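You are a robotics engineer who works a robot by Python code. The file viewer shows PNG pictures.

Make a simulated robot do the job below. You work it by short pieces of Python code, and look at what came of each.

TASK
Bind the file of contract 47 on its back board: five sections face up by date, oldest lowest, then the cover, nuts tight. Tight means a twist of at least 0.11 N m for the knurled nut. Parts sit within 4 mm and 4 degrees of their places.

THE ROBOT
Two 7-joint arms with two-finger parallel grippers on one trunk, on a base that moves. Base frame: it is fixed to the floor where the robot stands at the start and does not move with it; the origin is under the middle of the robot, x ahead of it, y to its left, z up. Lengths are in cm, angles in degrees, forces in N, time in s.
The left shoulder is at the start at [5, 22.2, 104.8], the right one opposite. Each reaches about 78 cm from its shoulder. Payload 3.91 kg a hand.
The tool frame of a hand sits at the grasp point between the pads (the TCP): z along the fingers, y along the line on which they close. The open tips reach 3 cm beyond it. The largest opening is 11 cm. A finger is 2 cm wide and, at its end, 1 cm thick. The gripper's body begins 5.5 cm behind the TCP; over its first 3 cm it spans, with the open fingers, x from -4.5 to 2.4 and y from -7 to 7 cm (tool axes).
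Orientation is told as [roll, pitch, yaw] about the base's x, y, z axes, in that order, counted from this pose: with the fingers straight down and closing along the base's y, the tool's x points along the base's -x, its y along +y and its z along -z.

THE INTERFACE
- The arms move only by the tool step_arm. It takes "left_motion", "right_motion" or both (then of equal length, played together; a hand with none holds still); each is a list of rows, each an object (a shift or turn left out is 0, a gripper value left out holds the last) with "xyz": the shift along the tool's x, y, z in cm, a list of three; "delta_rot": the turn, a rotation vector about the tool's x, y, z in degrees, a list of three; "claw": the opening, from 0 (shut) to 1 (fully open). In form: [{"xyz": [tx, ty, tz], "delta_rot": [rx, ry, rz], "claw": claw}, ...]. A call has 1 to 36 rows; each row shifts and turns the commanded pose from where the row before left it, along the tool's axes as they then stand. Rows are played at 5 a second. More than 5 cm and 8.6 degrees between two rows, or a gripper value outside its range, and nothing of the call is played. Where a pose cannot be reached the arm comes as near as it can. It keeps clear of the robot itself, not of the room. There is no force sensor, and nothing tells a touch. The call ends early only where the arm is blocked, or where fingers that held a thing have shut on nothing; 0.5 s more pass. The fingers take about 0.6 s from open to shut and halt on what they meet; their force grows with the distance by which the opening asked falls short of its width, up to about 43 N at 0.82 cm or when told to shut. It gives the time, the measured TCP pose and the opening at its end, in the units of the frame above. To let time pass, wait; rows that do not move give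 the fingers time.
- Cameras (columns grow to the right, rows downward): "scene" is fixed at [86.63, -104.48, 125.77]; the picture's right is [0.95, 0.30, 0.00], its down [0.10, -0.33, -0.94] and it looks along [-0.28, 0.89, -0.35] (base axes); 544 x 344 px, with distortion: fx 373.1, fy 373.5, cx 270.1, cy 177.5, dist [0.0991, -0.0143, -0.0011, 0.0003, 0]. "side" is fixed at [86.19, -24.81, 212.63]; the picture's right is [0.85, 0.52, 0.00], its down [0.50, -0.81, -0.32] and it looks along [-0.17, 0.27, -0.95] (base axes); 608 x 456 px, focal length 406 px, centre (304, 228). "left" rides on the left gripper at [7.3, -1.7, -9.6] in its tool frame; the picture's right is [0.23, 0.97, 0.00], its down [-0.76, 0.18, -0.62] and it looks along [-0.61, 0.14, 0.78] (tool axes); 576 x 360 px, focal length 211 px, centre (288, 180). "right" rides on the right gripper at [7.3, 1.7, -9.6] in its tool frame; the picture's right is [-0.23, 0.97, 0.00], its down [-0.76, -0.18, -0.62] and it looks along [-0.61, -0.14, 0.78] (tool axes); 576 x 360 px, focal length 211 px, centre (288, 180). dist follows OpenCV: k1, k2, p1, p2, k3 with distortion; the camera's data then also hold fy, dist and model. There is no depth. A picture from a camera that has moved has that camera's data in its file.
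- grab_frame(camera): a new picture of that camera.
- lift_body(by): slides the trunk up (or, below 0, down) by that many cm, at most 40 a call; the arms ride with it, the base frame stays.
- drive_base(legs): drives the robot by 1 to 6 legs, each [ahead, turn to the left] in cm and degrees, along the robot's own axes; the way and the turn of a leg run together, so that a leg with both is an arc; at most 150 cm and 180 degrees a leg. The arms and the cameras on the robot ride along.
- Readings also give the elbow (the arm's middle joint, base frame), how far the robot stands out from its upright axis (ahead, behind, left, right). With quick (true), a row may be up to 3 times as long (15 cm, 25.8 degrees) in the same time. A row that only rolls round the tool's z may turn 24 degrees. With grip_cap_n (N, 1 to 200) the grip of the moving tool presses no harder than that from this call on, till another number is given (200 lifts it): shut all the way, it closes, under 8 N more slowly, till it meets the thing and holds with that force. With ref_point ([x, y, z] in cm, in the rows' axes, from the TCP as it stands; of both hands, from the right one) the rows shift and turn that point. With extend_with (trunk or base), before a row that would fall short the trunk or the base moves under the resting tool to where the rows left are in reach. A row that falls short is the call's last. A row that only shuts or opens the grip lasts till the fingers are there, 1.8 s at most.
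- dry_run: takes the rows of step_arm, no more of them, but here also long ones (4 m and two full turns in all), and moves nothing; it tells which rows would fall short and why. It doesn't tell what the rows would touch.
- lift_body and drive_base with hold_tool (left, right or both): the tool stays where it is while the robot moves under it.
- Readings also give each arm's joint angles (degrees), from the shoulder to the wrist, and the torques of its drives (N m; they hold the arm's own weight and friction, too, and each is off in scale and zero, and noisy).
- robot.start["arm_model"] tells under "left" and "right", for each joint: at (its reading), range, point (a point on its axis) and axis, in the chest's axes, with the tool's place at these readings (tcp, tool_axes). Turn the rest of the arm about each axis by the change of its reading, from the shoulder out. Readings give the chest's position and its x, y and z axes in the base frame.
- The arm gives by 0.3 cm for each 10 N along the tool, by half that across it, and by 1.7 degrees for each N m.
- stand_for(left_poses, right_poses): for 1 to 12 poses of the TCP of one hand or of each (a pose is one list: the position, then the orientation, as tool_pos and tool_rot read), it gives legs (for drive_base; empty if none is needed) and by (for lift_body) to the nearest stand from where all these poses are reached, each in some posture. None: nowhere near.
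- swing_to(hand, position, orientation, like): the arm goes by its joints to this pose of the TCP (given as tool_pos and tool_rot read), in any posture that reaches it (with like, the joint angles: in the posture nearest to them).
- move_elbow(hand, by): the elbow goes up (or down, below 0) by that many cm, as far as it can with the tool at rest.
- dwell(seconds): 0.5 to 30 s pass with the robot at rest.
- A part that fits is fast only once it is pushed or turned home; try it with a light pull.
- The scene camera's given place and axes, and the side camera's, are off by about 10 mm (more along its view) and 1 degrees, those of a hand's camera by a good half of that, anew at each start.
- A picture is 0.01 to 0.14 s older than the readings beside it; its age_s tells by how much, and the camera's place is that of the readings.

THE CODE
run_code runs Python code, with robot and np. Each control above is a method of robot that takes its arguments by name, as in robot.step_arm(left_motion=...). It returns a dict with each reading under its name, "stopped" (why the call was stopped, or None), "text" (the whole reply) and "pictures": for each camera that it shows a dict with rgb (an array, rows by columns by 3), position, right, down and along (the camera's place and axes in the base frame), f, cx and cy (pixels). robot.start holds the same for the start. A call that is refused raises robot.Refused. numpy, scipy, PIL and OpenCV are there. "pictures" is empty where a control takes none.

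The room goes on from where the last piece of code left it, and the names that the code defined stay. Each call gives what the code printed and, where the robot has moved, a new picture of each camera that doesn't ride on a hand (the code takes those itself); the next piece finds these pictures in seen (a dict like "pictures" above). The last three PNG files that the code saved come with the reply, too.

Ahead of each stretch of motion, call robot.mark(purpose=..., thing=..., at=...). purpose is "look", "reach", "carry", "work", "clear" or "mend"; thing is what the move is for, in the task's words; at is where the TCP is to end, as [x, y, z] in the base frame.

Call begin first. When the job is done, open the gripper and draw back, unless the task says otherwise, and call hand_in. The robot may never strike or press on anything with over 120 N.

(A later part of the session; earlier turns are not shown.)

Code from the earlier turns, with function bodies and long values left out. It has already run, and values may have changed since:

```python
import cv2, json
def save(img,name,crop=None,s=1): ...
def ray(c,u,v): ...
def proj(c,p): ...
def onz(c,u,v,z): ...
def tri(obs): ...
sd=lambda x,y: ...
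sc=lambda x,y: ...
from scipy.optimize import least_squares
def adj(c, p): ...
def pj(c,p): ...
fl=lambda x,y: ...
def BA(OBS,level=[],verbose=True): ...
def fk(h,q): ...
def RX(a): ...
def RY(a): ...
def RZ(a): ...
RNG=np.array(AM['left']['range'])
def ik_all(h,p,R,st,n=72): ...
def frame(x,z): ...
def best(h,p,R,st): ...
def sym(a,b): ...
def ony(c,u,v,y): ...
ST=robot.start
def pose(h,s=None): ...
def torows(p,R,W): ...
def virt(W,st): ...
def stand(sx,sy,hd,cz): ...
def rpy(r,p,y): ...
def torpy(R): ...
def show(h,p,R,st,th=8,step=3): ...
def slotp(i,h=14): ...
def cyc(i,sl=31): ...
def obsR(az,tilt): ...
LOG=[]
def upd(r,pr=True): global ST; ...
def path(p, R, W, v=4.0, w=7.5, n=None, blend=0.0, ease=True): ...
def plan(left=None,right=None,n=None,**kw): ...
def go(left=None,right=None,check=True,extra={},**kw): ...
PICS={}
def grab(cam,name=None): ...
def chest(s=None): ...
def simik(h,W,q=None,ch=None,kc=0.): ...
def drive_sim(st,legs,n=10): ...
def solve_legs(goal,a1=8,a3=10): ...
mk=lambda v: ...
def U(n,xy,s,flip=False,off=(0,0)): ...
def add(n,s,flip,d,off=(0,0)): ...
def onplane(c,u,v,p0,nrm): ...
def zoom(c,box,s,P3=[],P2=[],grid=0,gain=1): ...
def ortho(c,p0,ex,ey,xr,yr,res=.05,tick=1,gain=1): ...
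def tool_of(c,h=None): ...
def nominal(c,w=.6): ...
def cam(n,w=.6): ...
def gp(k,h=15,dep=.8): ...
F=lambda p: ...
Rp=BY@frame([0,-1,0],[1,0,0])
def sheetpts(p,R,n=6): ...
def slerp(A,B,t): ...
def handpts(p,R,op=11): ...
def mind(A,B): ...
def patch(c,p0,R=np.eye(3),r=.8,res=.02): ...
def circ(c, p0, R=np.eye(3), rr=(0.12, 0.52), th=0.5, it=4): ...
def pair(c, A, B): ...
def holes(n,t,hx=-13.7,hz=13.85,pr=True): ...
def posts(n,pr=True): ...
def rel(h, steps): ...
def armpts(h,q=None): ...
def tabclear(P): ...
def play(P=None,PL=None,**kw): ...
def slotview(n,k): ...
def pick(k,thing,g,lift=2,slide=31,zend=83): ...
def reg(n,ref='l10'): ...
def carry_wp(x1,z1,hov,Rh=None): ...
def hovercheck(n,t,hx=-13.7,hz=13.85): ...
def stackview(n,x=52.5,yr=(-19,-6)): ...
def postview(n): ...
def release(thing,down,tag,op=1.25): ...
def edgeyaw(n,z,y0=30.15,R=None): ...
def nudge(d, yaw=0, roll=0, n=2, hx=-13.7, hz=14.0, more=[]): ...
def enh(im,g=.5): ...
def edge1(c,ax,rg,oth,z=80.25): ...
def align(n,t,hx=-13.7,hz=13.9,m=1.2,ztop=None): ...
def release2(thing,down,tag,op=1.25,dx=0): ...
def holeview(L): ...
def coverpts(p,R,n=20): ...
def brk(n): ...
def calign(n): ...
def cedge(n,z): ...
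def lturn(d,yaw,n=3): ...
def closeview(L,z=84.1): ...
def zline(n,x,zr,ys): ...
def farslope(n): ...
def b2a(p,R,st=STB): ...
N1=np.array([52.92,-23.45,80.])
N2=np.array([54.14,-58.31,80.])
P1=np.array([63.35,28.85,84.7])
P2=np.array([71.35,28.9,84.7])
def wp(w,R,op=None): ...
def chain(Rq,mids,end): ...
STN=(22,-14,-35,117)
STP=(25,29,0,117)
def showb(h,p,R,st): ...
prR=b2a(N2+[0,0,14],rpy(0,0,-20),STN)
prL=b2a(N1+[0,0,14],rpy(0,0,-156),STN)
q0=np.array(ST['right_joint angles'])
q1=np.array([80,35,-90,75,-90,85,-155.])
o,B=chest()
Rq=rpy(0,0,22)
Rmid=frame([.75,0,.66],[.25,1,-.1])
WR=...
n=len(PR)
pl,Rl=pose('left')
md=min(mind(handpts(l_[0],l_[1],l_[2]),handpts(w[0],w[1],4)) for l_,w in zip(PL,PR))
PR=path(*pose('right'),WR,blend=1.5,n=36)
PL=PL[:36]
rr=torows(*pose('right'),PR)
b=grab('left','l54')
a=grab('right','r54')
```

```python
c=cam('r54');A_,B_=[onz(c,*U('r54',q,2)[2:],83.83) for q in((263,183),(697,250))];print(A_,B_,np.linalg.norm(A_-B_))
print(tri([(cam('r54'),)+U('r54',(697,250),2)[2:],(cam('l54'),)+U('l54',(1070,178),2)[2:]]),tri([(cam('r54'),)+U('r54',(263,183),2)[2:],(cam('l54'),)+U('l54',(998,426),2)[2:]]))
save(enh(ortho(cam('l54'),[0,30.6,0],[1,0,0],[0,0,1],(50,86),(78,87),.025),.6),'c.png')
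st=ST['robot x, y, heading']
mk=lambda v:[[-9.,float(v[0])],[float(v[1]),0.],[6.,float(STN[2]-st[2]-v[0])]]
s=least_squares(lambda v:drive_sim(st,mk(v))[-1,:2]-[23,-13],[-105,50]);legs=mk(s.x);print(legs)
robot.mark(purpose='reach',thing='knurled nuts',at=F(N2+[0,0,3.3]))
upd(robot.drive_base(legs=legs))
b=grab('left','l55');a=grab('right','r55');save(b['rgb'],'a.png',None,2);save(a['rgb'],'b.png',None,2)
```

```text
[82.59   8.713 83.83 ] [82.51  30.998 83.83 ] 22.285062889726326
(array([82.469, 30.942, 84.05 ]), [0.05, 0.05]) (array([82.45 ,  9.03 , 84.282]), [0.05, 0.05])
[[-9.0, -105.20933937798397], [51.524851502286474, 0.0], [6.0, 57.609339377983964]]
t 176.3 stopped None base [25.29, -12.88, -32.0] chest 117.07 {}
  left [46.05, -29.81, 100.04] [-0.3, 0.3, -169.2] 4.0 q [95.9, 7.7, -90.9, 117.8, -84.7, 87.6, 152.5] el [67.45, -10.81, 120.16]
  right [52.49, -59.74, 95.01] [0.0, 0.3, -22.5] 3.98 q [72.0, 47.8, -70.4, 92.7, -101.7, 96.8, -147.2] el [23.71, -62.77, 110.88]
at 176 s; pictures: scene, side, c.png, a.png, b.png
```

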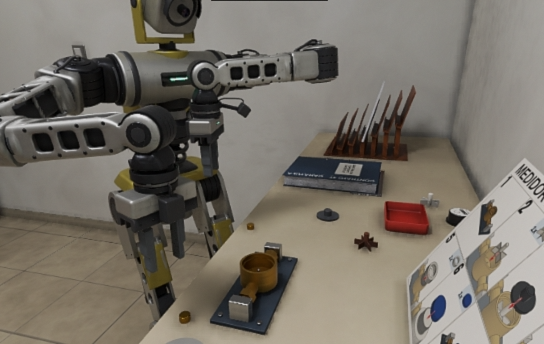

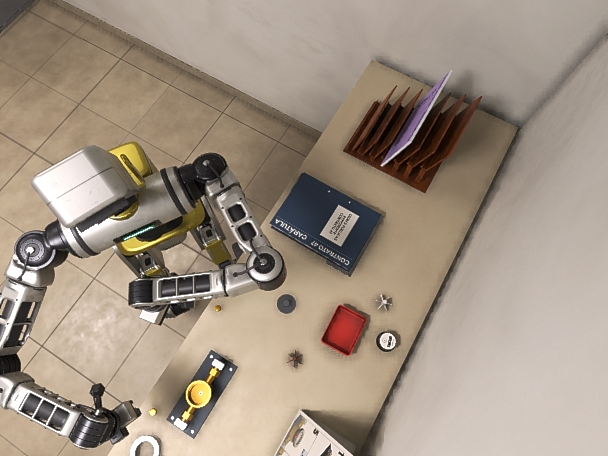

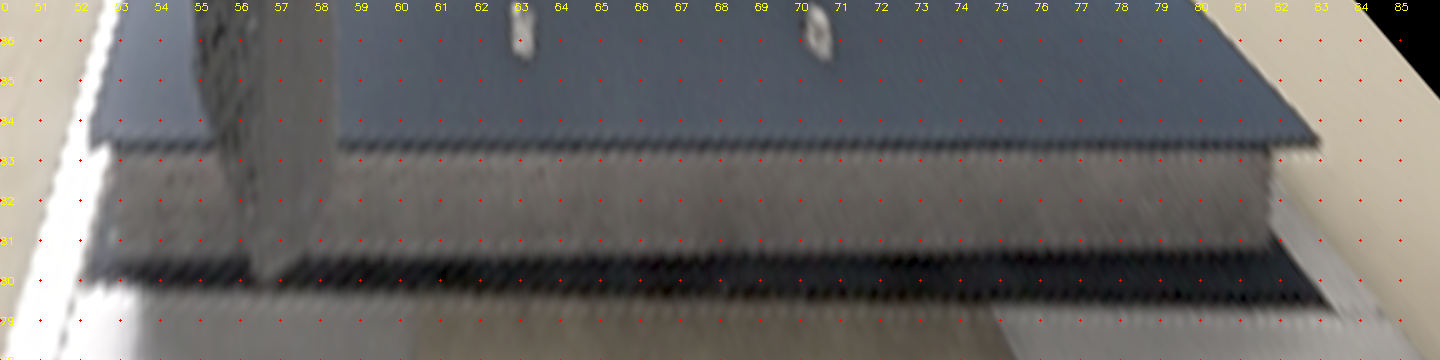

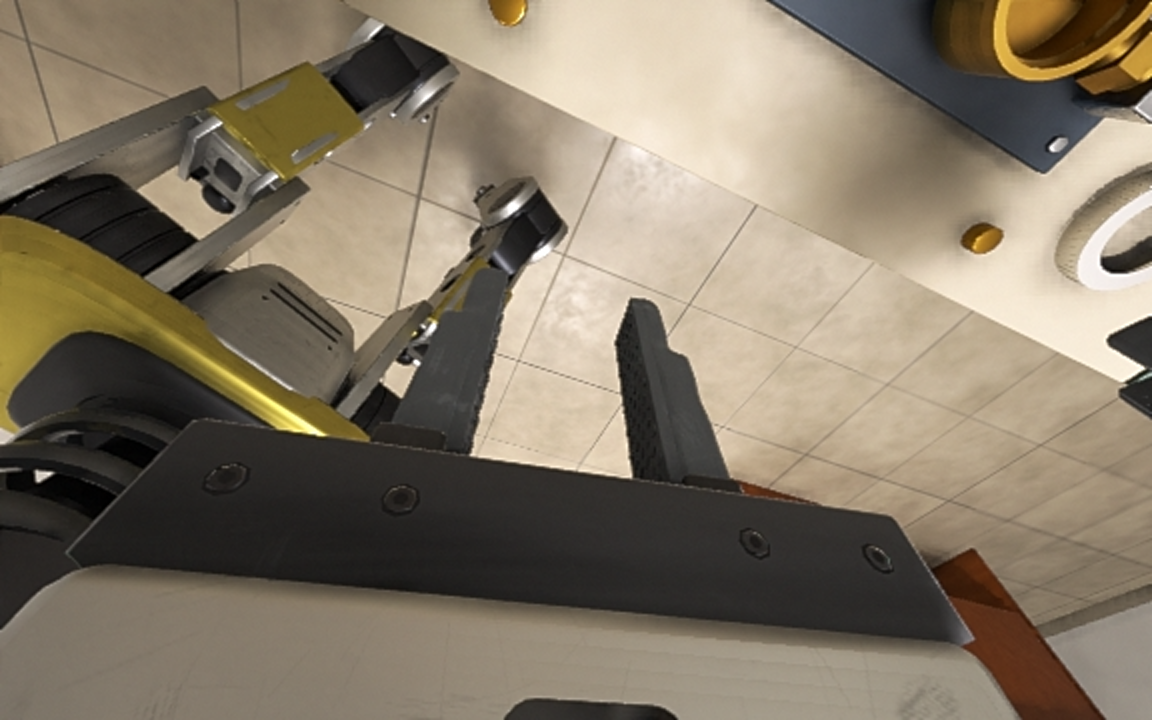

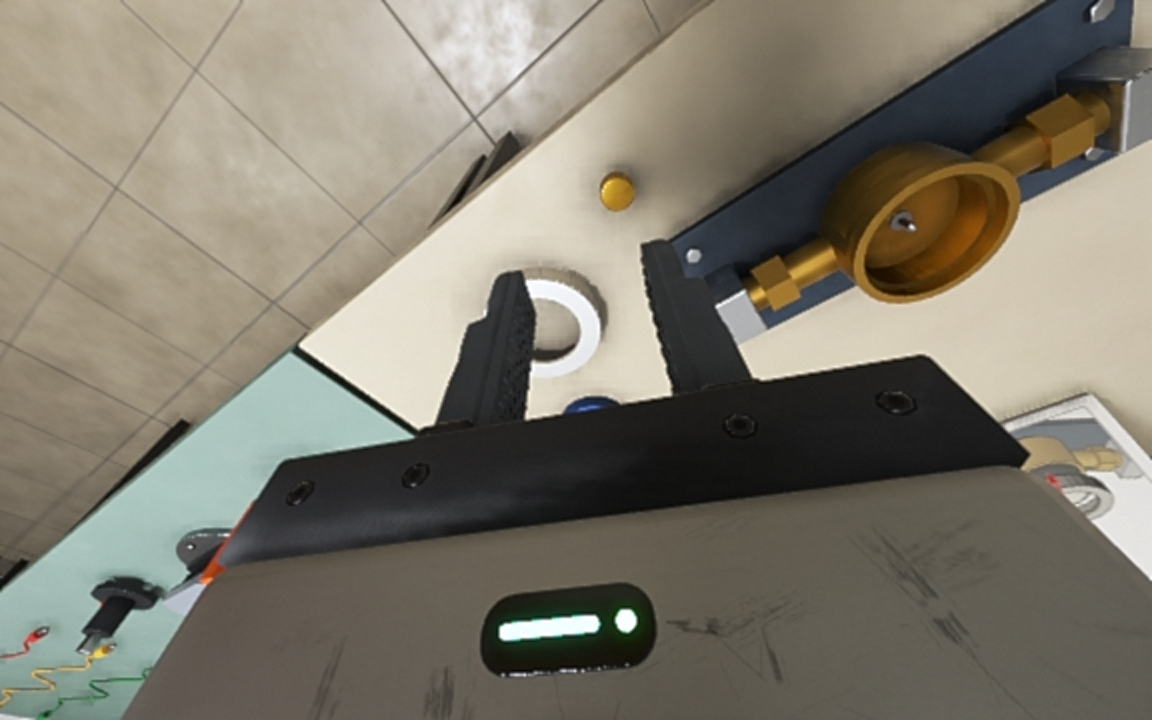

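```python
grab('left','l56'); grab('right','r56'); grab('scene','sc56'); grab('side','sd56')
from PIL import Image
a=np.vstack([PICS['l56']['rgb'],PICS['r56']['rgb']])
save(a,'a.png',None,2)
save(PICS['sc56']['rgb'],'b.png',None,2)
save(PICS['sd56']['rgb'],'c.png',None,2)
```

```text
at 176 s; pictures: a.png, b.png, c.png
```

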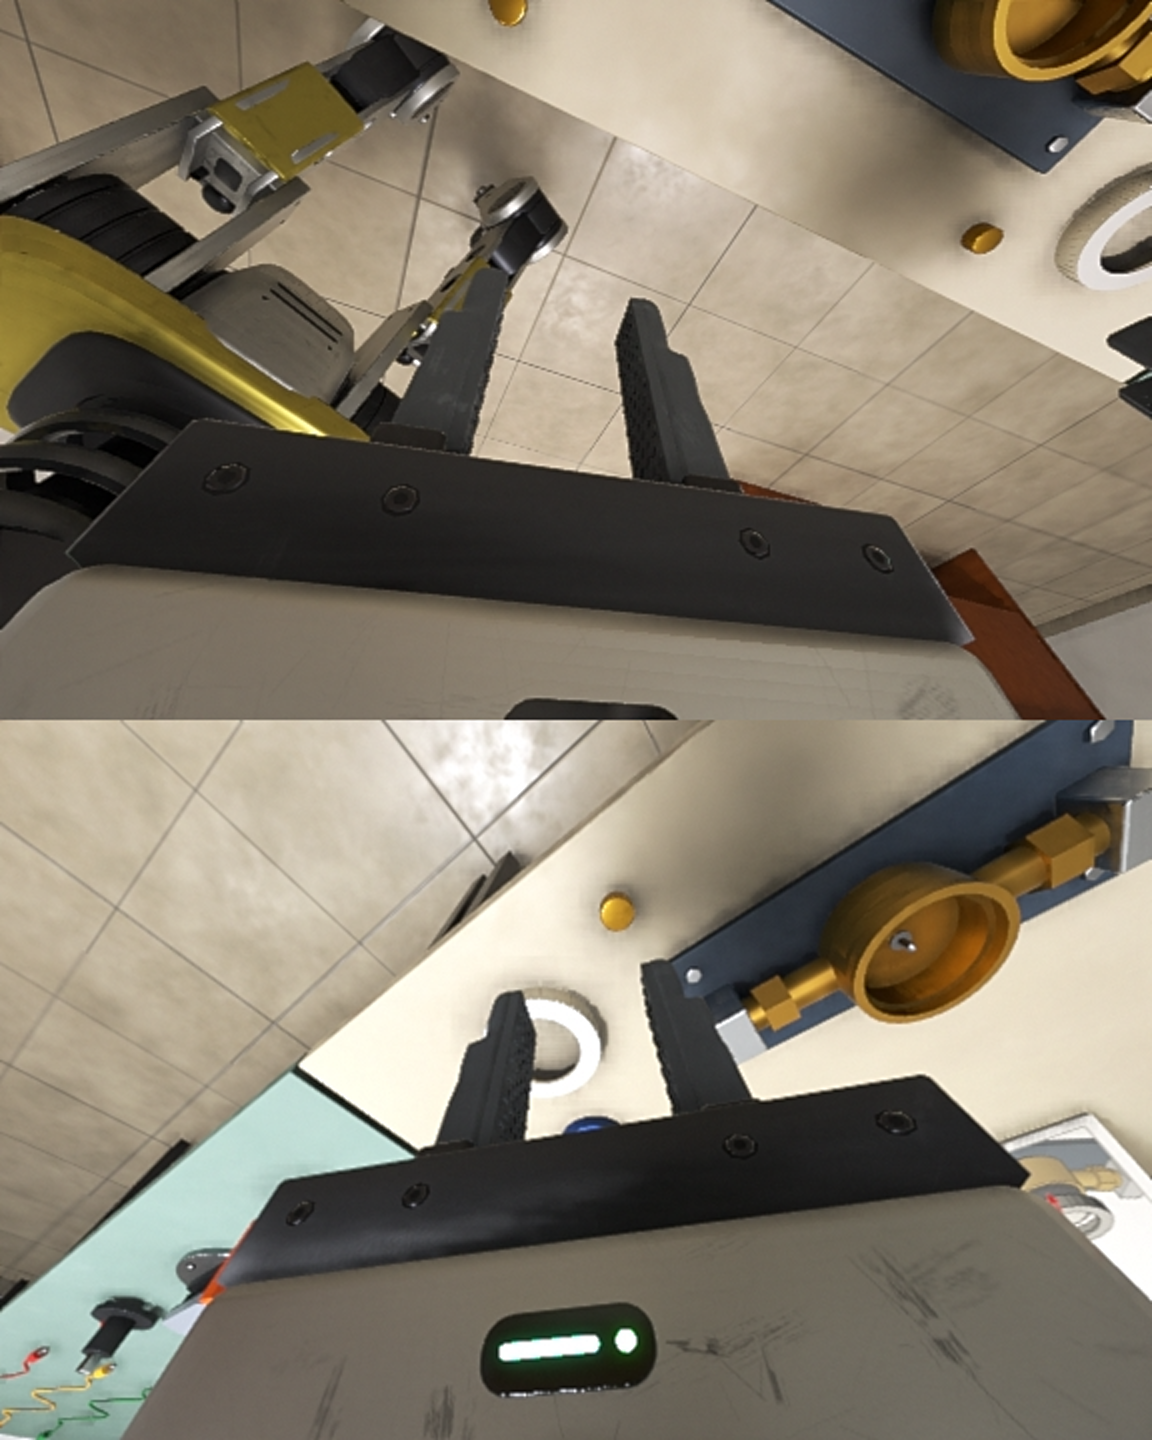

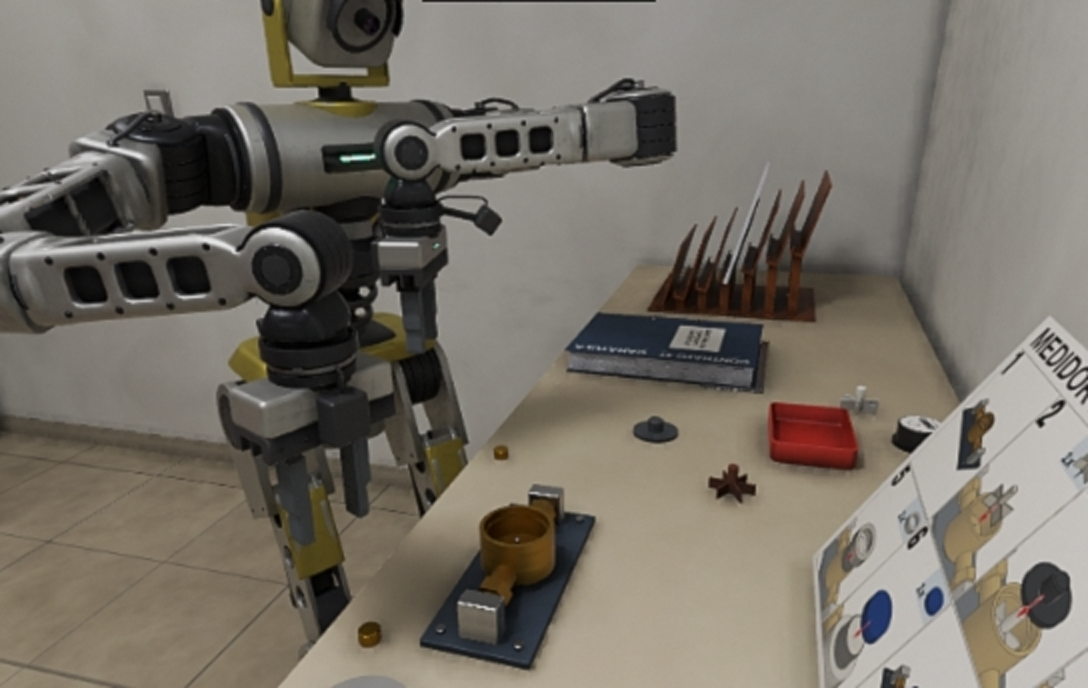

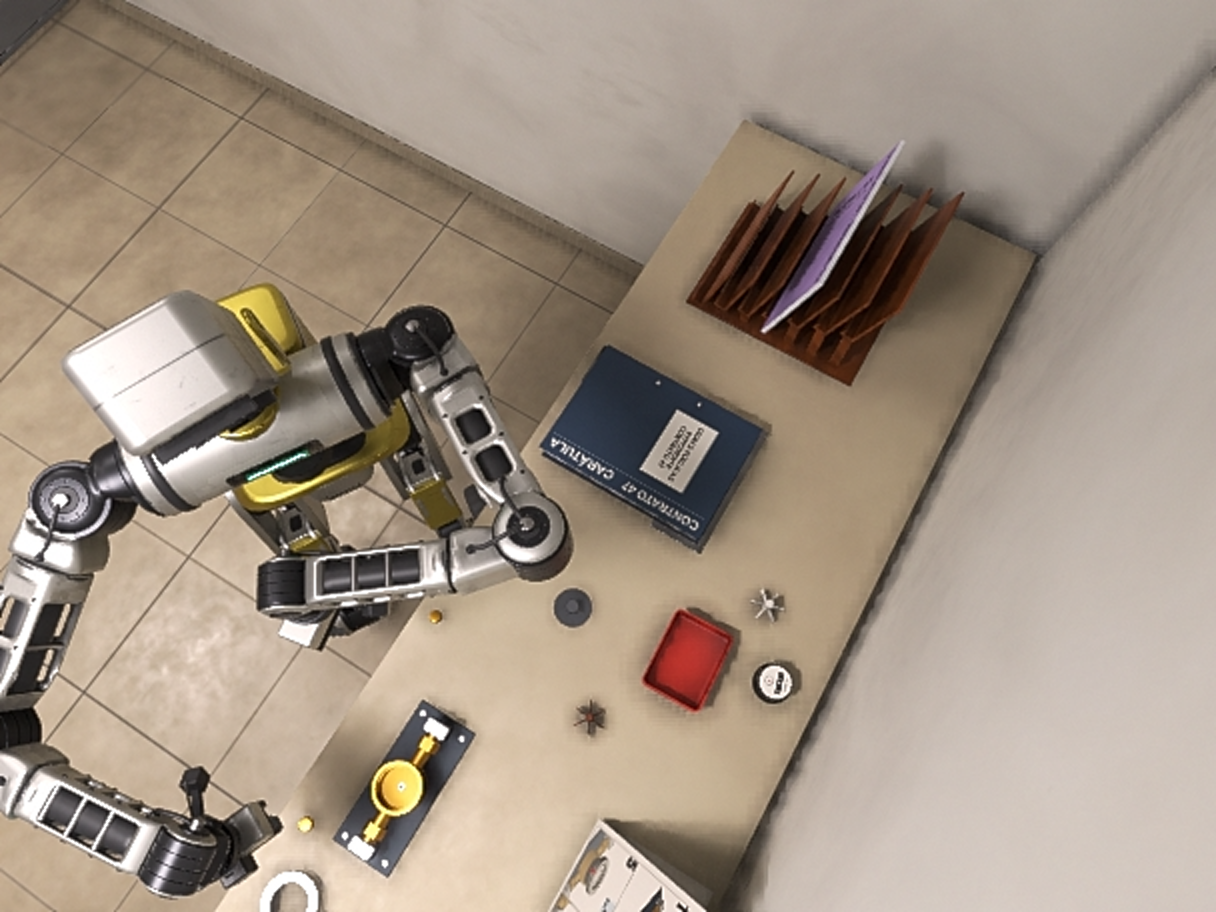

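```python
def cylpts(p0,r,h,ax=np.array([0,0,1.]),n=24):
    a=np.linspace(0,2*np.pi,n,endpoint=False);e1=np.cross(ax,[0,1,0.]);e1/=np.linalg.norm(e1);e2=np.cross(ax,e1)
    ring=r*(np.cos(a)[:,None]*e1+np.sin(a)[:,None]*e2)
    return np.vstack([np.array(p0)+ring,np.array(p0)+ring+h*ax])
ims=[]
for n,N in (('r56',N2),('l56',N2),('sc56',N2),('l56',N1),('sc56',N1),('sd56',N1)):
    c=cam(n,1) if n[0] in 'lr' else cam(n)
    q=pj(c,[N[0],N[1],80.6]);print(n,q)
    ims.append(zoom(c,(q[0]-20,q[1]-20,q[0]+20,q[1]+20),10,P3=list(cylpts([N[0],N[1],79.95],1,1.3)))[:390,:390])
save(np.vstack([np.hstack(ims[:3]),np.hstack(ims[3:])]),'a.png')
print(N1,N2,P1,P2,STP)
print(ST['text'])
```

```text
r56 [307.51   96.738]
l56 [489.953 119.625]
sc56 [184.278 316.512]
l56 [253.522   0.62 ]
sc56 [250.443 225.855]
sd56 [217.695 307.997]
[ 52.92 -23.45  80.  ] [ 54.14 -58.31  80.  ] [63.35 28.85 84.7 ] [71.35 28.9  84.7 ] (25, 29, 0, 117)
time: 176.3
left_tool_pos: [46.05, -29.81, 100.04]
left_tool_rot: [-0.3, 0.3, -169.2]
left_opening: 4.0
left_joint angles: [95.9, 7.7, -90.9, 117.8, -84.7, 87.6, 152.5]
left_joint torques: [10.96, 0.17, 5.54, -0.73, 0.06, 0.04, -0.05]
left_elbow: [67.45, -10.81, 120.16]
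right_tool_pos: [52.49, -59.74, 95.01]
right_tool_rot: [0.0, 0.3, -22.5]
right_opening: 3.98
right_joint angles: [72.0, 47.8, -70.4, 92.7, -101.7, 96.8, -147.2]
right_joint torques: [12.19, 1.71, 5.99, 0.83, 0.03, -0.1, -0.06]
right_elbow: [23.71, -62.77, 110.88]
trunk travel left (down, up): [-41.3, 6.9]
robot x, y, heading: [25.29, -12.88, -32.0]
stands out: [52.9, 29.3, 29.9, 50.0]
chest position: [25.2, -12.81, 117.07]
chest axes: [[0.8486, -0.5291, 0.0001], [0.5291, 0.8486, 0.0002], [-0.0002, -0.0001, 1.0]]
at 176 s; pictures: a.png
```

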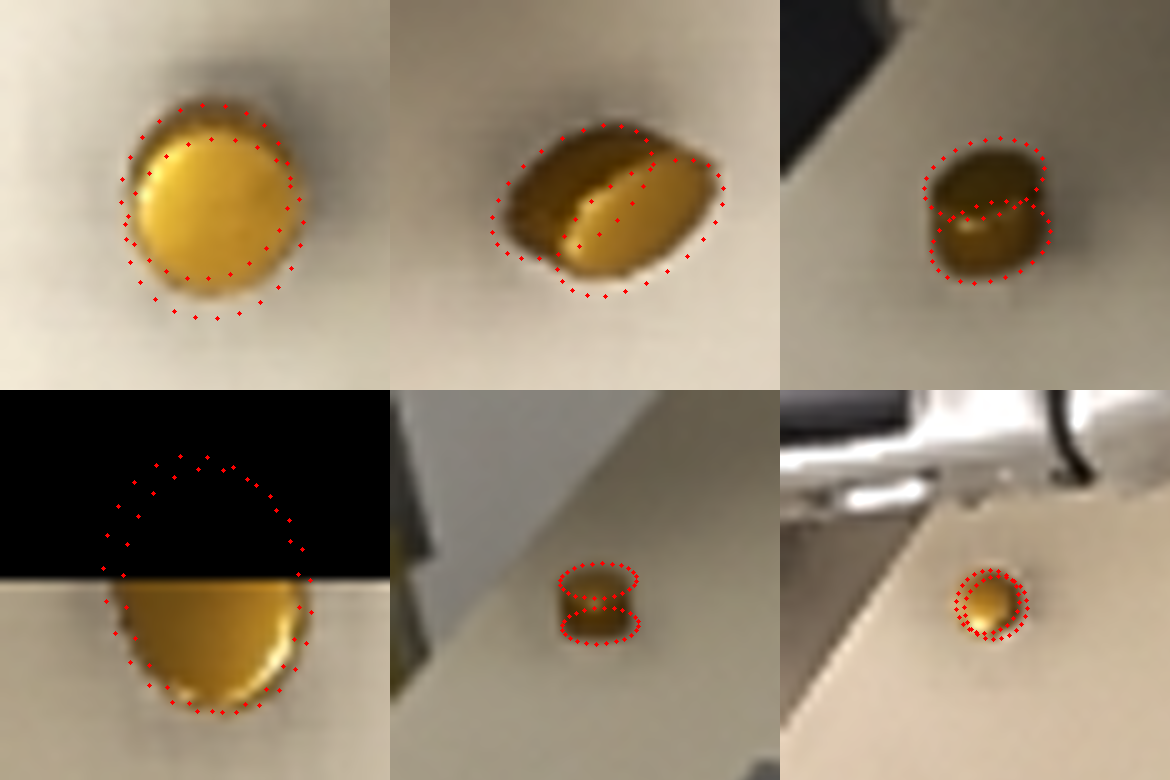

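```python
def nutmask(c,q,w=20,s=8,th=.58):
    x0,y0=int(q[0])-w,int(q[1])-w
    im=np.pad(c['rgb'],((100,100),(100,100),(0,0)),mode='edge')[y0+100:y0+100+2*w,x0+100:x0+100+2*w].astype(np.float32)
    im=cv2.resize(im,None,fx=s,fy=s,interpolation=cv2.INTER_CUBIC)
    sat=1-im[...,2]/np.maximum(im[...,0],1)
    core=(sat>th).astype(np.uint8)
    n,L,stt,ce=cv2.connectedComponentsWithStats(core);k=1+np.argmax(stt[1:,4]);core=(L==k).astype(np.uint8)
    # blue channel half-way between inside and near surround
    B=im[...,2];ring=cv2.dilate(core,np.ones((5*s+1,)*2))-cv2.dilate(core,np.ones((3*s+1,)*2));inn=cv2.erode(core,np.ones((2*s+1,)*2))
    g=lambda m:cv2.GaussianBlur(B*m,(0,0),2*s)/(cv2.GaussianBlur(m.astype(np.float32),(0,0),2*s)+1e-6)
    m=((B<(g(ring)+g(inn))/2)&(cv2.dilate(core,np.ones((2*s+1,)*2))>0)|(inn>0)).astype(np.uint8)
    C=max(cv2.findContours(m,cv2.RETR_EXTERNAL,cv2.CHAIN_APPROX_NONE)[0],key=len)[:,0]
    return (C+.5)/s-.5+[x0,y0]
AN=np.linspace(0,2*np.pi,36,endpoint=False);DIRS=np.c_[np.cos(AN),np.sin(AN)]
sup=lambda P:(P@DIRS.T).max(0)
S={}
for n in ('r56','l56','sc56'):
    c=cam(n,1) if n[0] in 'lr' else cam(n)
    q=pj(c,[N2[0],N2[1],80.6]);E=nutmask(c,q);S[n]=(c,sup(E))
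    s=least_squares(lambda v:sup(pj(c,cylpts([v[0],v[1],79.95],v[2],v[3],n=72)))-S[n][1],[N2[0],N2[1],1,1.2]);print(n,s.x,np.std(s.fun))
for n in ('sc56','sd56'):
    c=cam(n);q=pj(c,[N1[0],N1[1],80.6]);E=nutmask(c,q,w=12)
    s=least_squares(lambda v:sup(pj(c,cylpts([v[0],v[1],79.95],v[2],v[3],n=72)))-sup(E),[N1[0],N1[1],1,1.2]);print(n,s.x,np.std(s.fun))
```

```text
r56 [ 54.12  -58.215   0.997   0.812] 0.12689534128848956
l56 [ 54.252 -58.372   0.959   1.063] 0.0841193629576995
sc56 [ 54.146 -58.28    0.93    1.108] 0.07349102816806513
sc56 [ 52.812 -23.436   0.892   1.162] 0.0815990889469101
sd56 [ 52.885 -23.376   0.908   1.093] 0.20203885625930657
at 176 s; pictures: none, as the robot has not moved
```

```python
N1=np.array([52.88,-23.42,79.95]);N2=np.array([54.16,-58.27,79.95])
pl,Rl=pose('left');pr,Rr=pose('right')
for yaw in (-169,-160,-150):
    P=path(pl,Rl,[(N1+[0,0,9],rpy(0,0,yaw)),(N1+[0,0,5.3],rpy(0,0,yaw))],v=3,blend=2)
    o=simik('left',P);print(yaw,len(P),o[-1])
P=path(pr,Rr,[(N2+[0,0,5.3],rpy(0,0,-22.5))],n=7);print(simik('right',P)[-1]);print(RNG)
```

```text
-169 9 (array([  82.038,   24.973, -109.888,  121.899, -108.993,   74.538,  143.744]), array([ 70.206,  -1.889, 112.56 ]))
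-160 9 (array([  81.802,   25.05 , -109.653,  121.897, -109.093,   74.76 ,  152.661]), array([ 70.198,  -1.843, 112.456]))
-150 9 (array([  81.54 ,   25.134, -109.392,  121.895, -109.205,   75.005,  162.568]), array([ 70.189,  -1.792, 112.342]))
(array([  63.551,   42.617,  -74.946,   86.242, -108.922,   85.43 , -147.627]), array([ 25.605, -61.323, 107.193]))
[[ -66.  170.]
 [ -23.  147.]
 [-147.  147.]
 [   2.  144.]
 [-164.  164.]
 [-115.  115.]
 [-172.  172.]]
at 176 s; pictures: none, as the robot has not moved
```

```python
RL=rpy(0,0,-162);RR=rpy(0,0,-22.5)
robot.mark(purpose='reach',thing='knurled nuts',at=F(N1+[0,0,3.25]))
go(left=[(N1+[-.5,-.5,9],RL),(N1+[0,0,5.0],RL)],right=[(N2+[0,0,8],RR),(N2+[0,0,5.0],RR)],v=3,blend=1.)
grab('left','l57');grab('right','r57')
ims=[]
for n,N in (('l57',N1),('r57',N2)):
    c=cam(n,1);q=pj(c,N+[0,0,.6]);E=nutmask(c,q,w=26)
    s=least_squares(lambda v:sup(pj(c,cylpts([v[0],v[1],79.95],v[2],v[3],n=72)))-sup(E),[N[0],N[1],1,1.2]);print(n,s.x,np.std(s.fun))
    ims.append(zoom(c,(q[0]-60,q[1]-40,q[0]+60,q[1]+40),8,P3=list(cylpts([s.x[0],s.x[1],79.95],s.x[2],s.x[3]))))
save(np.vstack(ims),'a.png')
```

```text
rows 9
t 178.5 stopped None base [25.3, -12.88, -32.0] chest 117.07 {"left joints allow a turn about the tool's z of": [330.0, -50.0], "right joints allow a turn about the tool's z of": [350.0, -20.0]}
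  left [52.82, -23.41, 84.95] [0.0, 0.0, -161.9] 4.0 q [80.6, 25.2, -109.3, 121.6, -109.9, 75.2, 150.5] el [69.96, -1.51, 112.12]
  right [54.32, -58.15, 84.9] [0.0, 0.3, -22.5] 3.98 q [63.4, 42.1, -75.3, 85.4, -109.0, 85.2, -147.8] el [25.81, -61.1, 107.09]
l57 [ 52.938 -23.51    0.998   0.956] 0.25190917443803346
r57 [ 54.357 -58.128   1.114   0.643] 0.4773873719890997
at 178 s; pictures: scene, side, a.png
```

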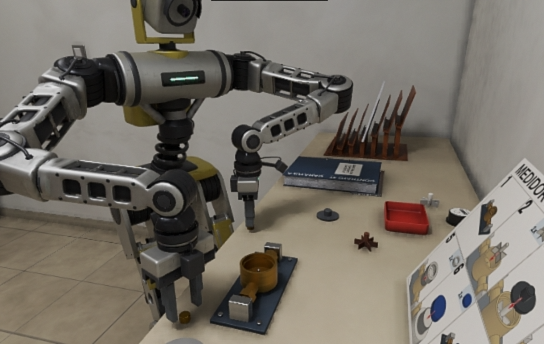

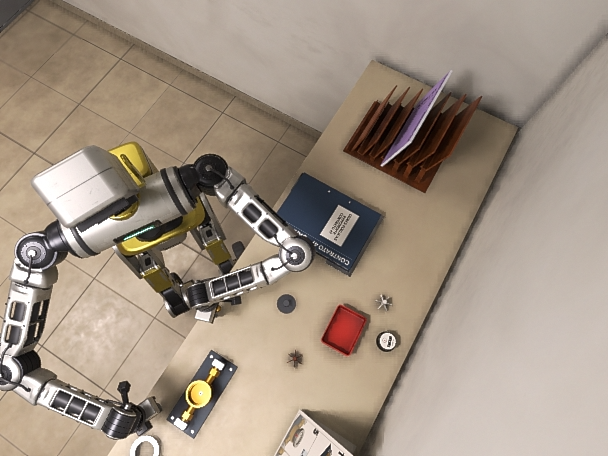

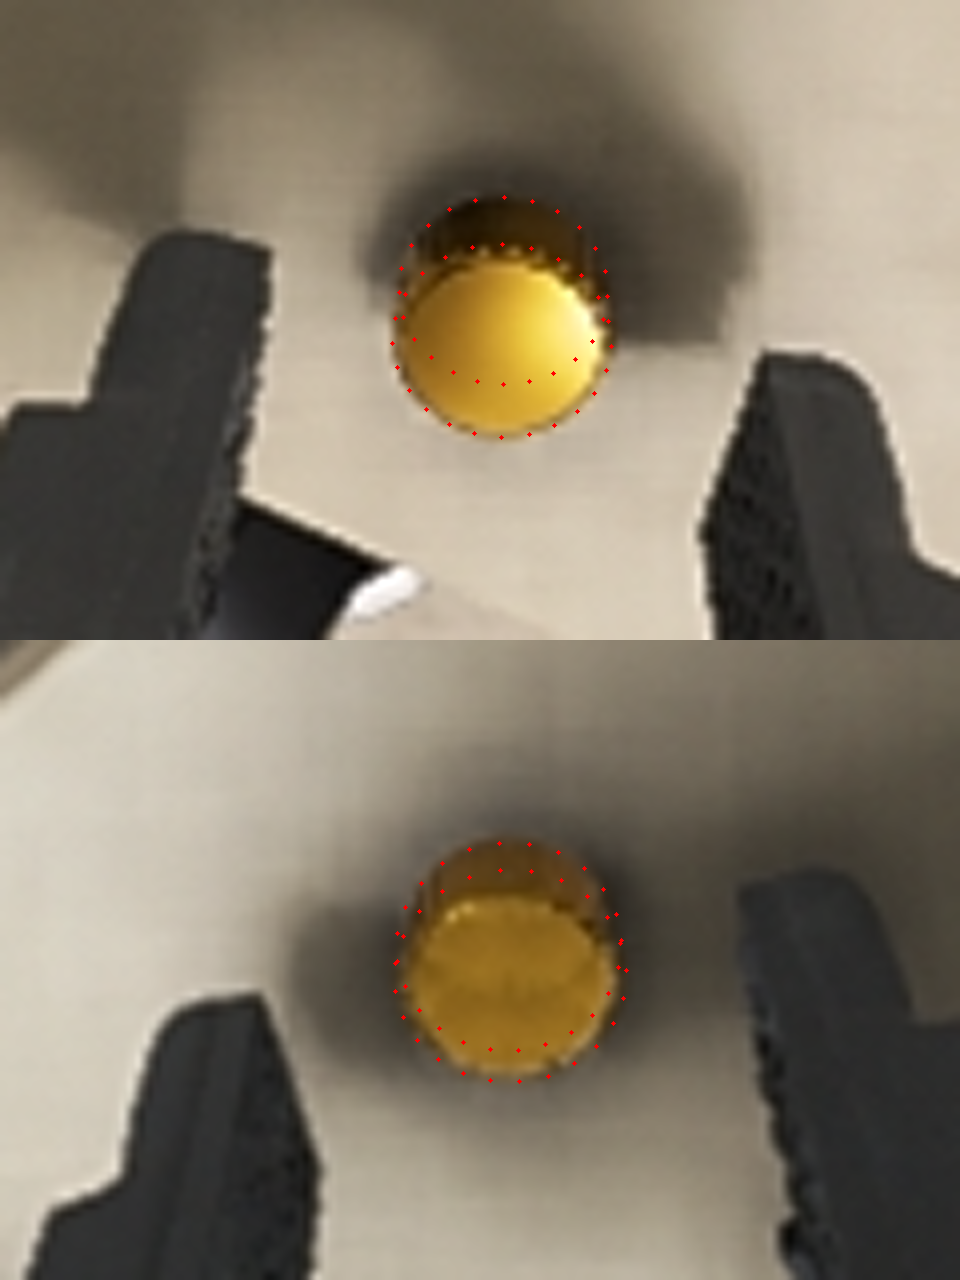

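```python
ims=[];OFF={}
for h,n,N in (('left','l57',N1),('right','r57',N2)):
    c=cam(n,1);q=pj(c,N+[0,0,.6]);E=nutmask(c,q,w=26)
    for hh in (1.0,1.2,1.1):
        s=least_squares(lambda v:sup(pj(c,cylpts([v[0],v[1],79.95],v[2],hh,n=72)))-sup(E),[N[0],N[1],1])
        p,R=pose(h);d=np.array([s.x[0],s.x[1],79.95])-p;print(n,hh,s.x,np.std(s.fun),'base off',d,'tool',R.T@d)
    OFF[h]=d
    ims.append(zoom(c,(q[0]-22,q[1]-22,q[0]+22,q[1]+22),14,P3=list(cylpts([s.x[0],s.x[1],79.95],s.x[2],hh)))[:600,:600])
save(np.hstack(ims),'a.png')
for h in ('left','right'):
    p,R,_,_=fk(h,np.array(ST[h+'_joint angles']));o,B=chest();print(h,B@p+o)
```

```text
l57 1.0 [ 52.95  -23.503   0.989] 0.256680118614838 base off [ 0.13  -0.093 -5.   ] tool [0.095 0.129 5.   ]
l57 1.2 [ 53.007 -23.472   0.948] 0.37290665116305627 base off [ 0.187 -0.062 -5.   ] tool [0.159 0.117 5.   ]
l57 1.1 [ 52.979 -23.487   0.968] 0.29933126435088897 base off [ 0.159 -0.077 -5.   ] tool [0.127 0.123 5.   ]
r57 1.0 [ 54.27  -58.072   1.047] 0.5900075238969948 base off [-0.05   0.078 -4.95 ] tool [0.05  0.053 4.95 ]
r57 1.2 [ 54.221 -58.041   1.008] 0.7241642471704195 base off [-0.099  0.109 -4.95 ] tool [0.108 0.063 4.951]
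r57 1.1 [ 54.245 -58.056   1.027] 0.6528210886854451 base off [-0.075  0.094 -4.95 ] tool [0.079 0.058 4.95 ]
left [ 52.843 -23.332  84.845]
right [ 54.259 -58.222  84.817]
at 178 s; pictures: a.png
```

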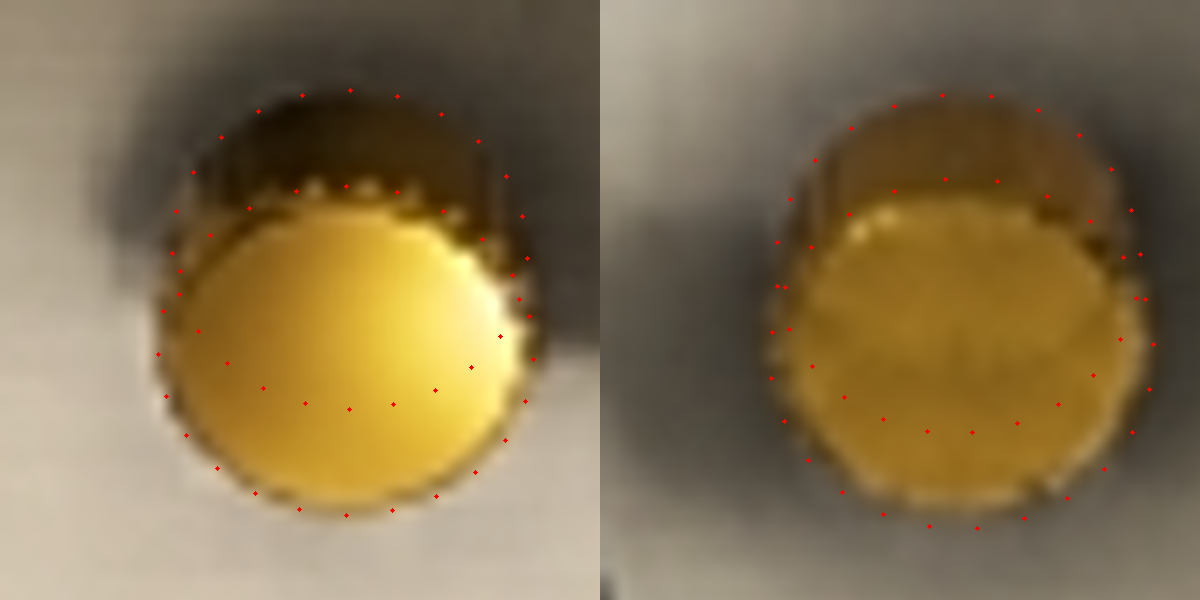

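```python
dl=np.array([.14,-.08,0]);dr=np.array([-.09,.09,0])
L=rel('left',[(dl+[0,0,-.7],3.4),(dl+[0,0,-1.4],3.0),(dl+[0,0,-1.72],2.7),(dl+[0,0,-1.72],2.7),(dl+[0,0,-1.72],0)])
Rr_=rel('right',[(dr+[0,0,-.7],3.4),(dr+[0,0,-1.4],3.0),(dr+[0,0,-1.68],2.7),(dr+[0,0,-1.68],2.7),(dr+[0,0,-1.68],0)])
r=upd(robot.step_arm(left_motion=L,right_motion=Rr_,grip_cap_n=25))
grab('left','l58');grab('right','r58');grab('scene','sc58')
print(ST['left_joint torques'],ST['right_joint torques'])
ims=[]
for h,n in (('left','l58'),('right','r58')):
    c=cam(n,1);p,R=pose(h);b=np.array([p[0],p[1],79.95]);q=pj(c,b+[0,0,.6])
    ims.append(zoom(c,(q[0]-30,q[1]-30,q[0]+30,q[1]+30),10,P3=list(cylpts(b,.97,1.1)))[:590,:590])
c=cam('sc58');i2=[]
for N in (N1,N2):
    q=pj(c,N+[0,0,1]);i2.append(zoom(c,(q[0]-30,q[1]-35,q[0]+30,q[1]+25),10,gain=1.6)[:590,:590])
save(np.vstack([np.hstack(ims),np.hstack(i2)]),'a.png')
```

```text
t 180.4 stopped None base [25.3, -12.88, -32.0] chest 117.12 {"left joints allow a turn about the tool's z of": [330.0, -50.0], "right joints allow a turn about the tool's z of": [350.0, -20.0]}
  left [53.04, -23.45, 83.04] [0.0, 0.0, -161.9] 1.74 q [79.1, 24.6, -111.4, 119.4, -112.1, 73.1, 150.0] el [70.17, -1.64, 111.39]
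  right [54.28, -58.0, 83.16] [0.0, 0.2, -22.5] 1.78 q [61.9, 41.6, -76.0, 84.2, -110.1, 83.1, -148.1] el [25.82, -60.96, 106.52]
[10.87, -0.09, 4.98, 1.3, 0.05, 0.02, -0.06] [12.46, 1.95, 5.55, 1.45, 0.0, -0.03, -0.03]
at 180 s; pictures: scene, side, a.png
```

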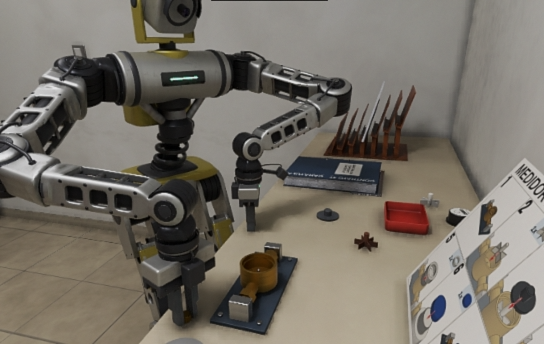

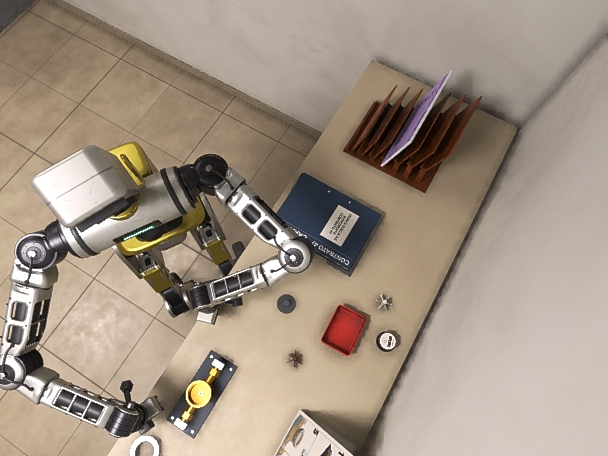

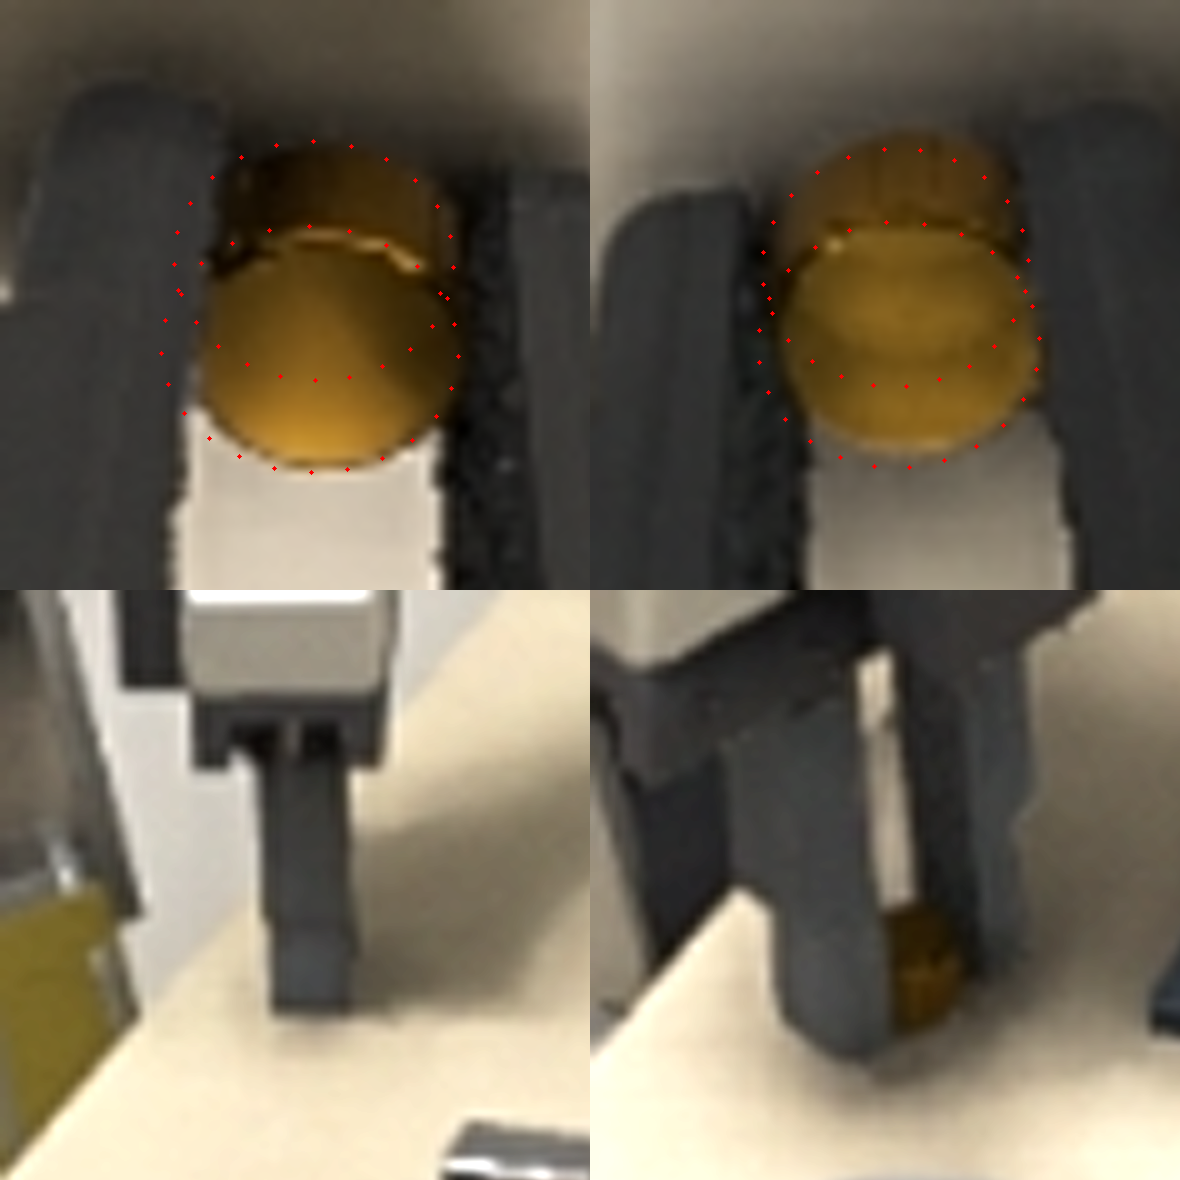

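```python
B_=[]
for s in LOG:
    b=s['robot x, y, heading']
    if not B_ or np.abs(np.array(b)-B_[-1]).max()>1: B_.append(b);print(s['time'],b,s['chest position'][2],s['stands out'])
r=robot.grab_frame(camera='left');print(r.keys());print(r['text'])
```

```text
2.5 [-0.15, 0.12, -0.1] 104.93 [51.2, 29.3, 54.2, 44.7]
12.3 [14.67, 19.27, 62.2] 104.72 [51.2, 29.3, 30.1, 44.6]
18.2 [28.77, 38.62, 12.6] 117.1 [51.2, 29.3, 30.1, 44.7]
176.3 [25.29, -12.88, -32.0] 117.07 [52.9, 29.3, 29.9, 50.0]
dict_keys(['stopped', 'text', 'taken', 'pictures'])
taken
at 180 s; pictures: none, as the robot has not moved
```

```python
cs,cd=cam('sc56'),cam('sd56')
print('placard top corner',tri([(cs,1051/2,317/2),(cd,605/2,822/2)]),'bottom',onz(cs,815/2,560/2,80),tri([(cs,815/2,560/2),(cd,605/2,822/2)]))
st0=tuple(ST['robot x, y, heading'])
legs=[[-15,0],[0,62],[16,8]]
D=drive_sim(st0,legs);print(D[-1]);STQ=(*D[-1],117.1)
def inb(p,R):  # pose wanted at the new stand -> same pose relative to the base as it stands now
    return b2a(p,R,STQ)
for yl in (-95,-85,-75):
    pl_,Rl_=inb(np.r_[P1[:2]+[-1,-1],95.5],rpy(0,0,yl))
    pl,Rl=pose('left');P=path(pl,Rl,[(pl+[0,0,6],Rl),(pl_,Rl_)],v=3.5,blend=1.);o=simik('left',P);print(yl,pl_,len(P),o[-1])
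    q=o[-1][0];o=simik('left',path(pl_,Rl_,[inb(np.r_[P1[:2],87],rpy(0,0,yl))]),q=q);print('   at post',o[-1][0])
for yr in (45,55,65,75):
    pr_,Rr2=inb(np.array([77,10,95.5]),rpy(0,0,yr))
    pr,Rr=pose('right');P=path(pr,Rr,[(pr+[0,0,8],Rr),(pr_,Rr2)],v=3.5,blend=1.);o=simik('right',P);print(yr,pr_,len(P),o[-1])
    q=o[-1][0];o=simik('right',path(pr_,Rr2,[inb(np.r_[P2[:2],87],rpy(0,0,yr))]),q=q);print('   at post',o[-1][0])
loc=RZ(-st0[2])@(pr_-[st0[0],st0[1],0])
print(np.array([RZ(h)@loc+[x,y,0] for x,y,h in D[::2]]).round(1))
```

```text
placard top corner (array([ 97.937, -35.032, 106.08 ]), [7.51, 7.51]) bottom [ 90.801 -35.33   80.   ] (array([ 91.314, -35.095,  79.856]), [0.49, 0.49])
[25.833  4.009 38.   ]
-95 [ 60.193 -39.04   95.5  ] 9 (array([ 90.929,   6.42 , -96.132,  82.787, -88.322,  84.131, 123.158]), array([ 67.215, -11.197, 117.39 ]))
   at post [  82.587    4.132 -101.541   75.109  -94.192   76.484  119.15 ]
-85 [ 60.193 -39.04   95.5  ] 9 (array([ 90.726,   6.44 , -95.873,  82.783, -88.554,  84.34 , 133.162]), array([ 67.22 , -11.189, 117.293]))
   at post [  82.405    4.168 -101.281   75.106  -94.43    76.674  129.133]
-75 [ 60.193 -39.04   95.5  ] 9 (array([ 90.512,   6.461, -95.599,  82.78 , -88.797,  84.56 , 143.165]), array([ 67.225, -11.181, 117.192]))
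   at post [  82.213    4.204 -101.007   75.102  -94.681   76.875  139.114]
45 [ 48.43  -58.912  95.5  ] 7 (array([  70.113,   55.715,  -69.191,  103.395,  -99.842,   96.545, -141.841]), array([ 20.082, -63.511, 111.561]))
   at post [  68.717   18.767  -77.128   72.685 -110.854   89.275 -135.167]
55 [ 48.43  -58.912  95.5  ] 7 (array([  70.575,   55.813,  -69.8  ,  103.395,  -99.62 ,   96.263, -151.793]), array([ 20.072, -63.536, 111.694]))
   at post [  68.995   18.827  -77.594   72.686 -110.485   89.014 -145.068]
65 [ 48.43  -58.912  95.5  ] 7 (array([  71.023,   55.905,  -70.39 ,  103.395,  -99.406,   95.991, -161.749]), array([ 20.063, -63.561, 111.823]))
   at post [  69.266   18.884  -78.046   72.687 -110.128   88.76  -154.975]
75 [ 48.43  -58.912  95.5  ] 8 (array([  71.439,   55.987,  -70.937,  103.394,  -99.208,   95.74 , -171.708]), array([ 20.055, -63.583, 111.942]))
   at post [  69.518   18.934  -78.466   72.687 -109.797   88.525 -164.89 ]
[[ 47.2 -58.1  95.5]
 [ 44.6 -56.5  95.5]
 [ 42.1 -54.9  95.5]
 [ 39.5 -53.3  95.5]
 [ 37.  -51.8  95.5]
 [ 40.5 -48.2  95.5]
 [ 49.2 -41.2  95.5]
 [ 56.1 -32.5  95.5]
 [ 61.  -22.5  95.5]
 [ 63.7 -11.7  95.5]
 [ 65.5  -4.6  95.5]
 [ 68.2  -1.5  95.5]
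 [ 70.8   1.7  95.5]
 [ 73.4   5.   95.5]
 [ 75.8   8.3  95.5]]
at 180 s; pictures: none, as the robot has not moved
```

```python
robot.mark(purpose='carry',thing='knurled nuts',at=F(np.r_[P1[:2],88.5]))
pl_,Rl_=inb(np.r_[P1[:2]+[-1,-1],95.5],rpy(0,0,-62));pr_,Rr2=inb(np.array([77,10,95.5]),rpy(0,0,55))
pl,Rl=pose('left');pr,Rr=pose('right')
go(left=[(pl+[0,0,6],Rl),(pl_,Rl_)],right=[(pr+[0,0,8],Rr),(pr_,Rr2)],v=3.5,blend=1.)
grab('left','l59');grab('right','r59')
ims=[]
for h,n in (('left','l59'),('right','r59')):
    c=cam(n,1);p,R=pose(h);b=p+3.17*R[:,2];q=pj(c,b+[0,0,.6])
    ims.append(zoom(c,(q[0]-30,q[1]-30,q[0]+30,q[1]+30),10,P3=list(cylpts(b,.92,1.15)))[:590,:590])
save(np.hstack(ims),'a.png')
```

```text
rows 9
t 182.7 stopped None base [25.3, -12.88, -32.0] chest 117.13 {"left joints allow a turn about the tool's z of": [320.0, -10.0], "right joints allow a turn about the tool's z of": [330.0, -20.0]}
  left [60.12, -38.98, 95.56] [0.1, -0.1, -132.4] 1.74 q [90.3, 6.6, -95.4, 83.0, -89.2, 84.7, 156.0] el [66.92, -11.05, 117.24]
  right [48.31, -58.99, 95.61] [-0.1, 0.2, -15.0] 1.78 q [70.7, 55.9, -69.9, 103.4, -99.6, 96.4, -151.9] el [19.66, -63.13, 111.54]
at 183 s; pictures: scene, side, a.png
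```

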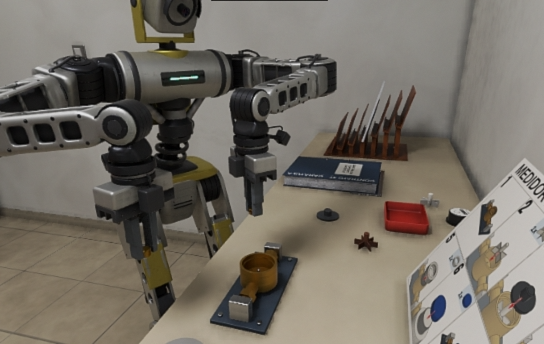

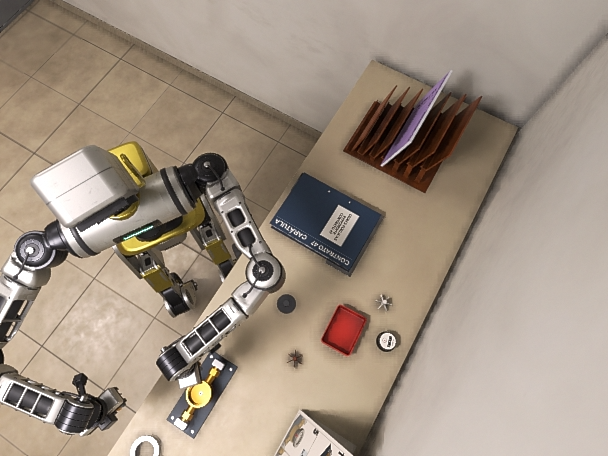

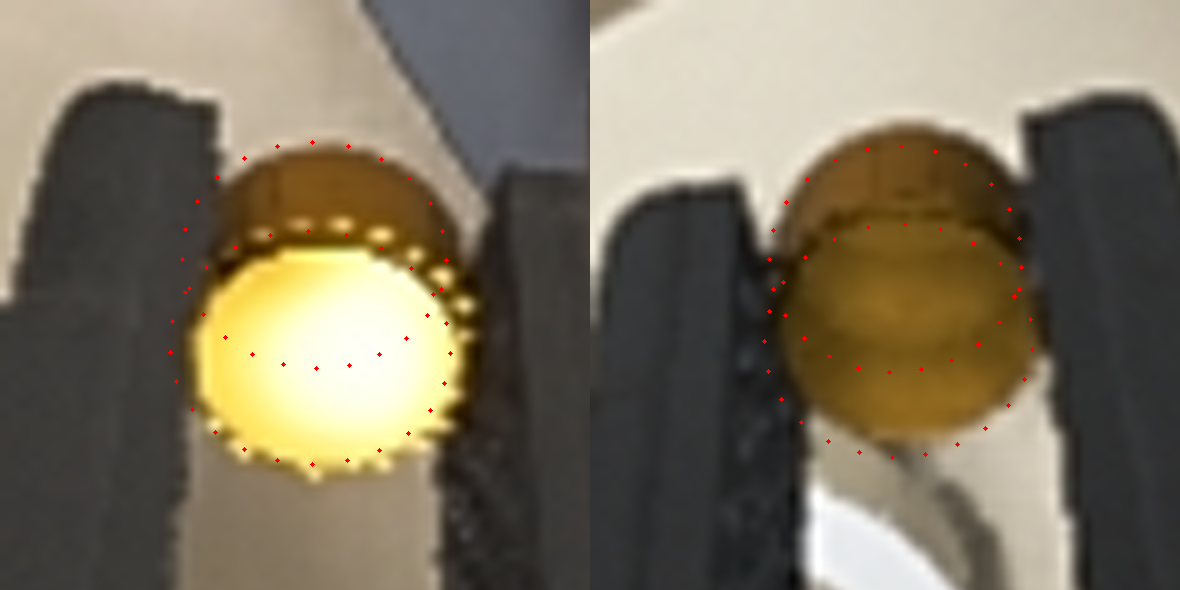

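```python
r=upd(robot.drive_base(legs=legs))
grab('left','l60');grab('right','r60')
save(np.vstack([PICS['l60']['rgb'],PICS['r60']['rgb']]),'a.png',None,2)
```

```text
t 188.1 stopped None base [25.45, 4.18, 38.1] chest 117.23 {}
  left [62.35, 28.11, 95.45] [0.0, 0.0, -62.5] 1.74 q [90.1, 6.5, -95.4, 82.8, -89.1, 84.7, 155.8] el [38.52, 44.25, 116.99]
  right [77.18, 10.22, 95.56] [-0.2, -0.4, 54.9] 1.78 q [70.5, 56.2, -69.9, 103.8, -100.0, 95.8, -151.7] el [71.45, -18.21, 111.91]
at 188 s; pictures: scene, side, a.png
```

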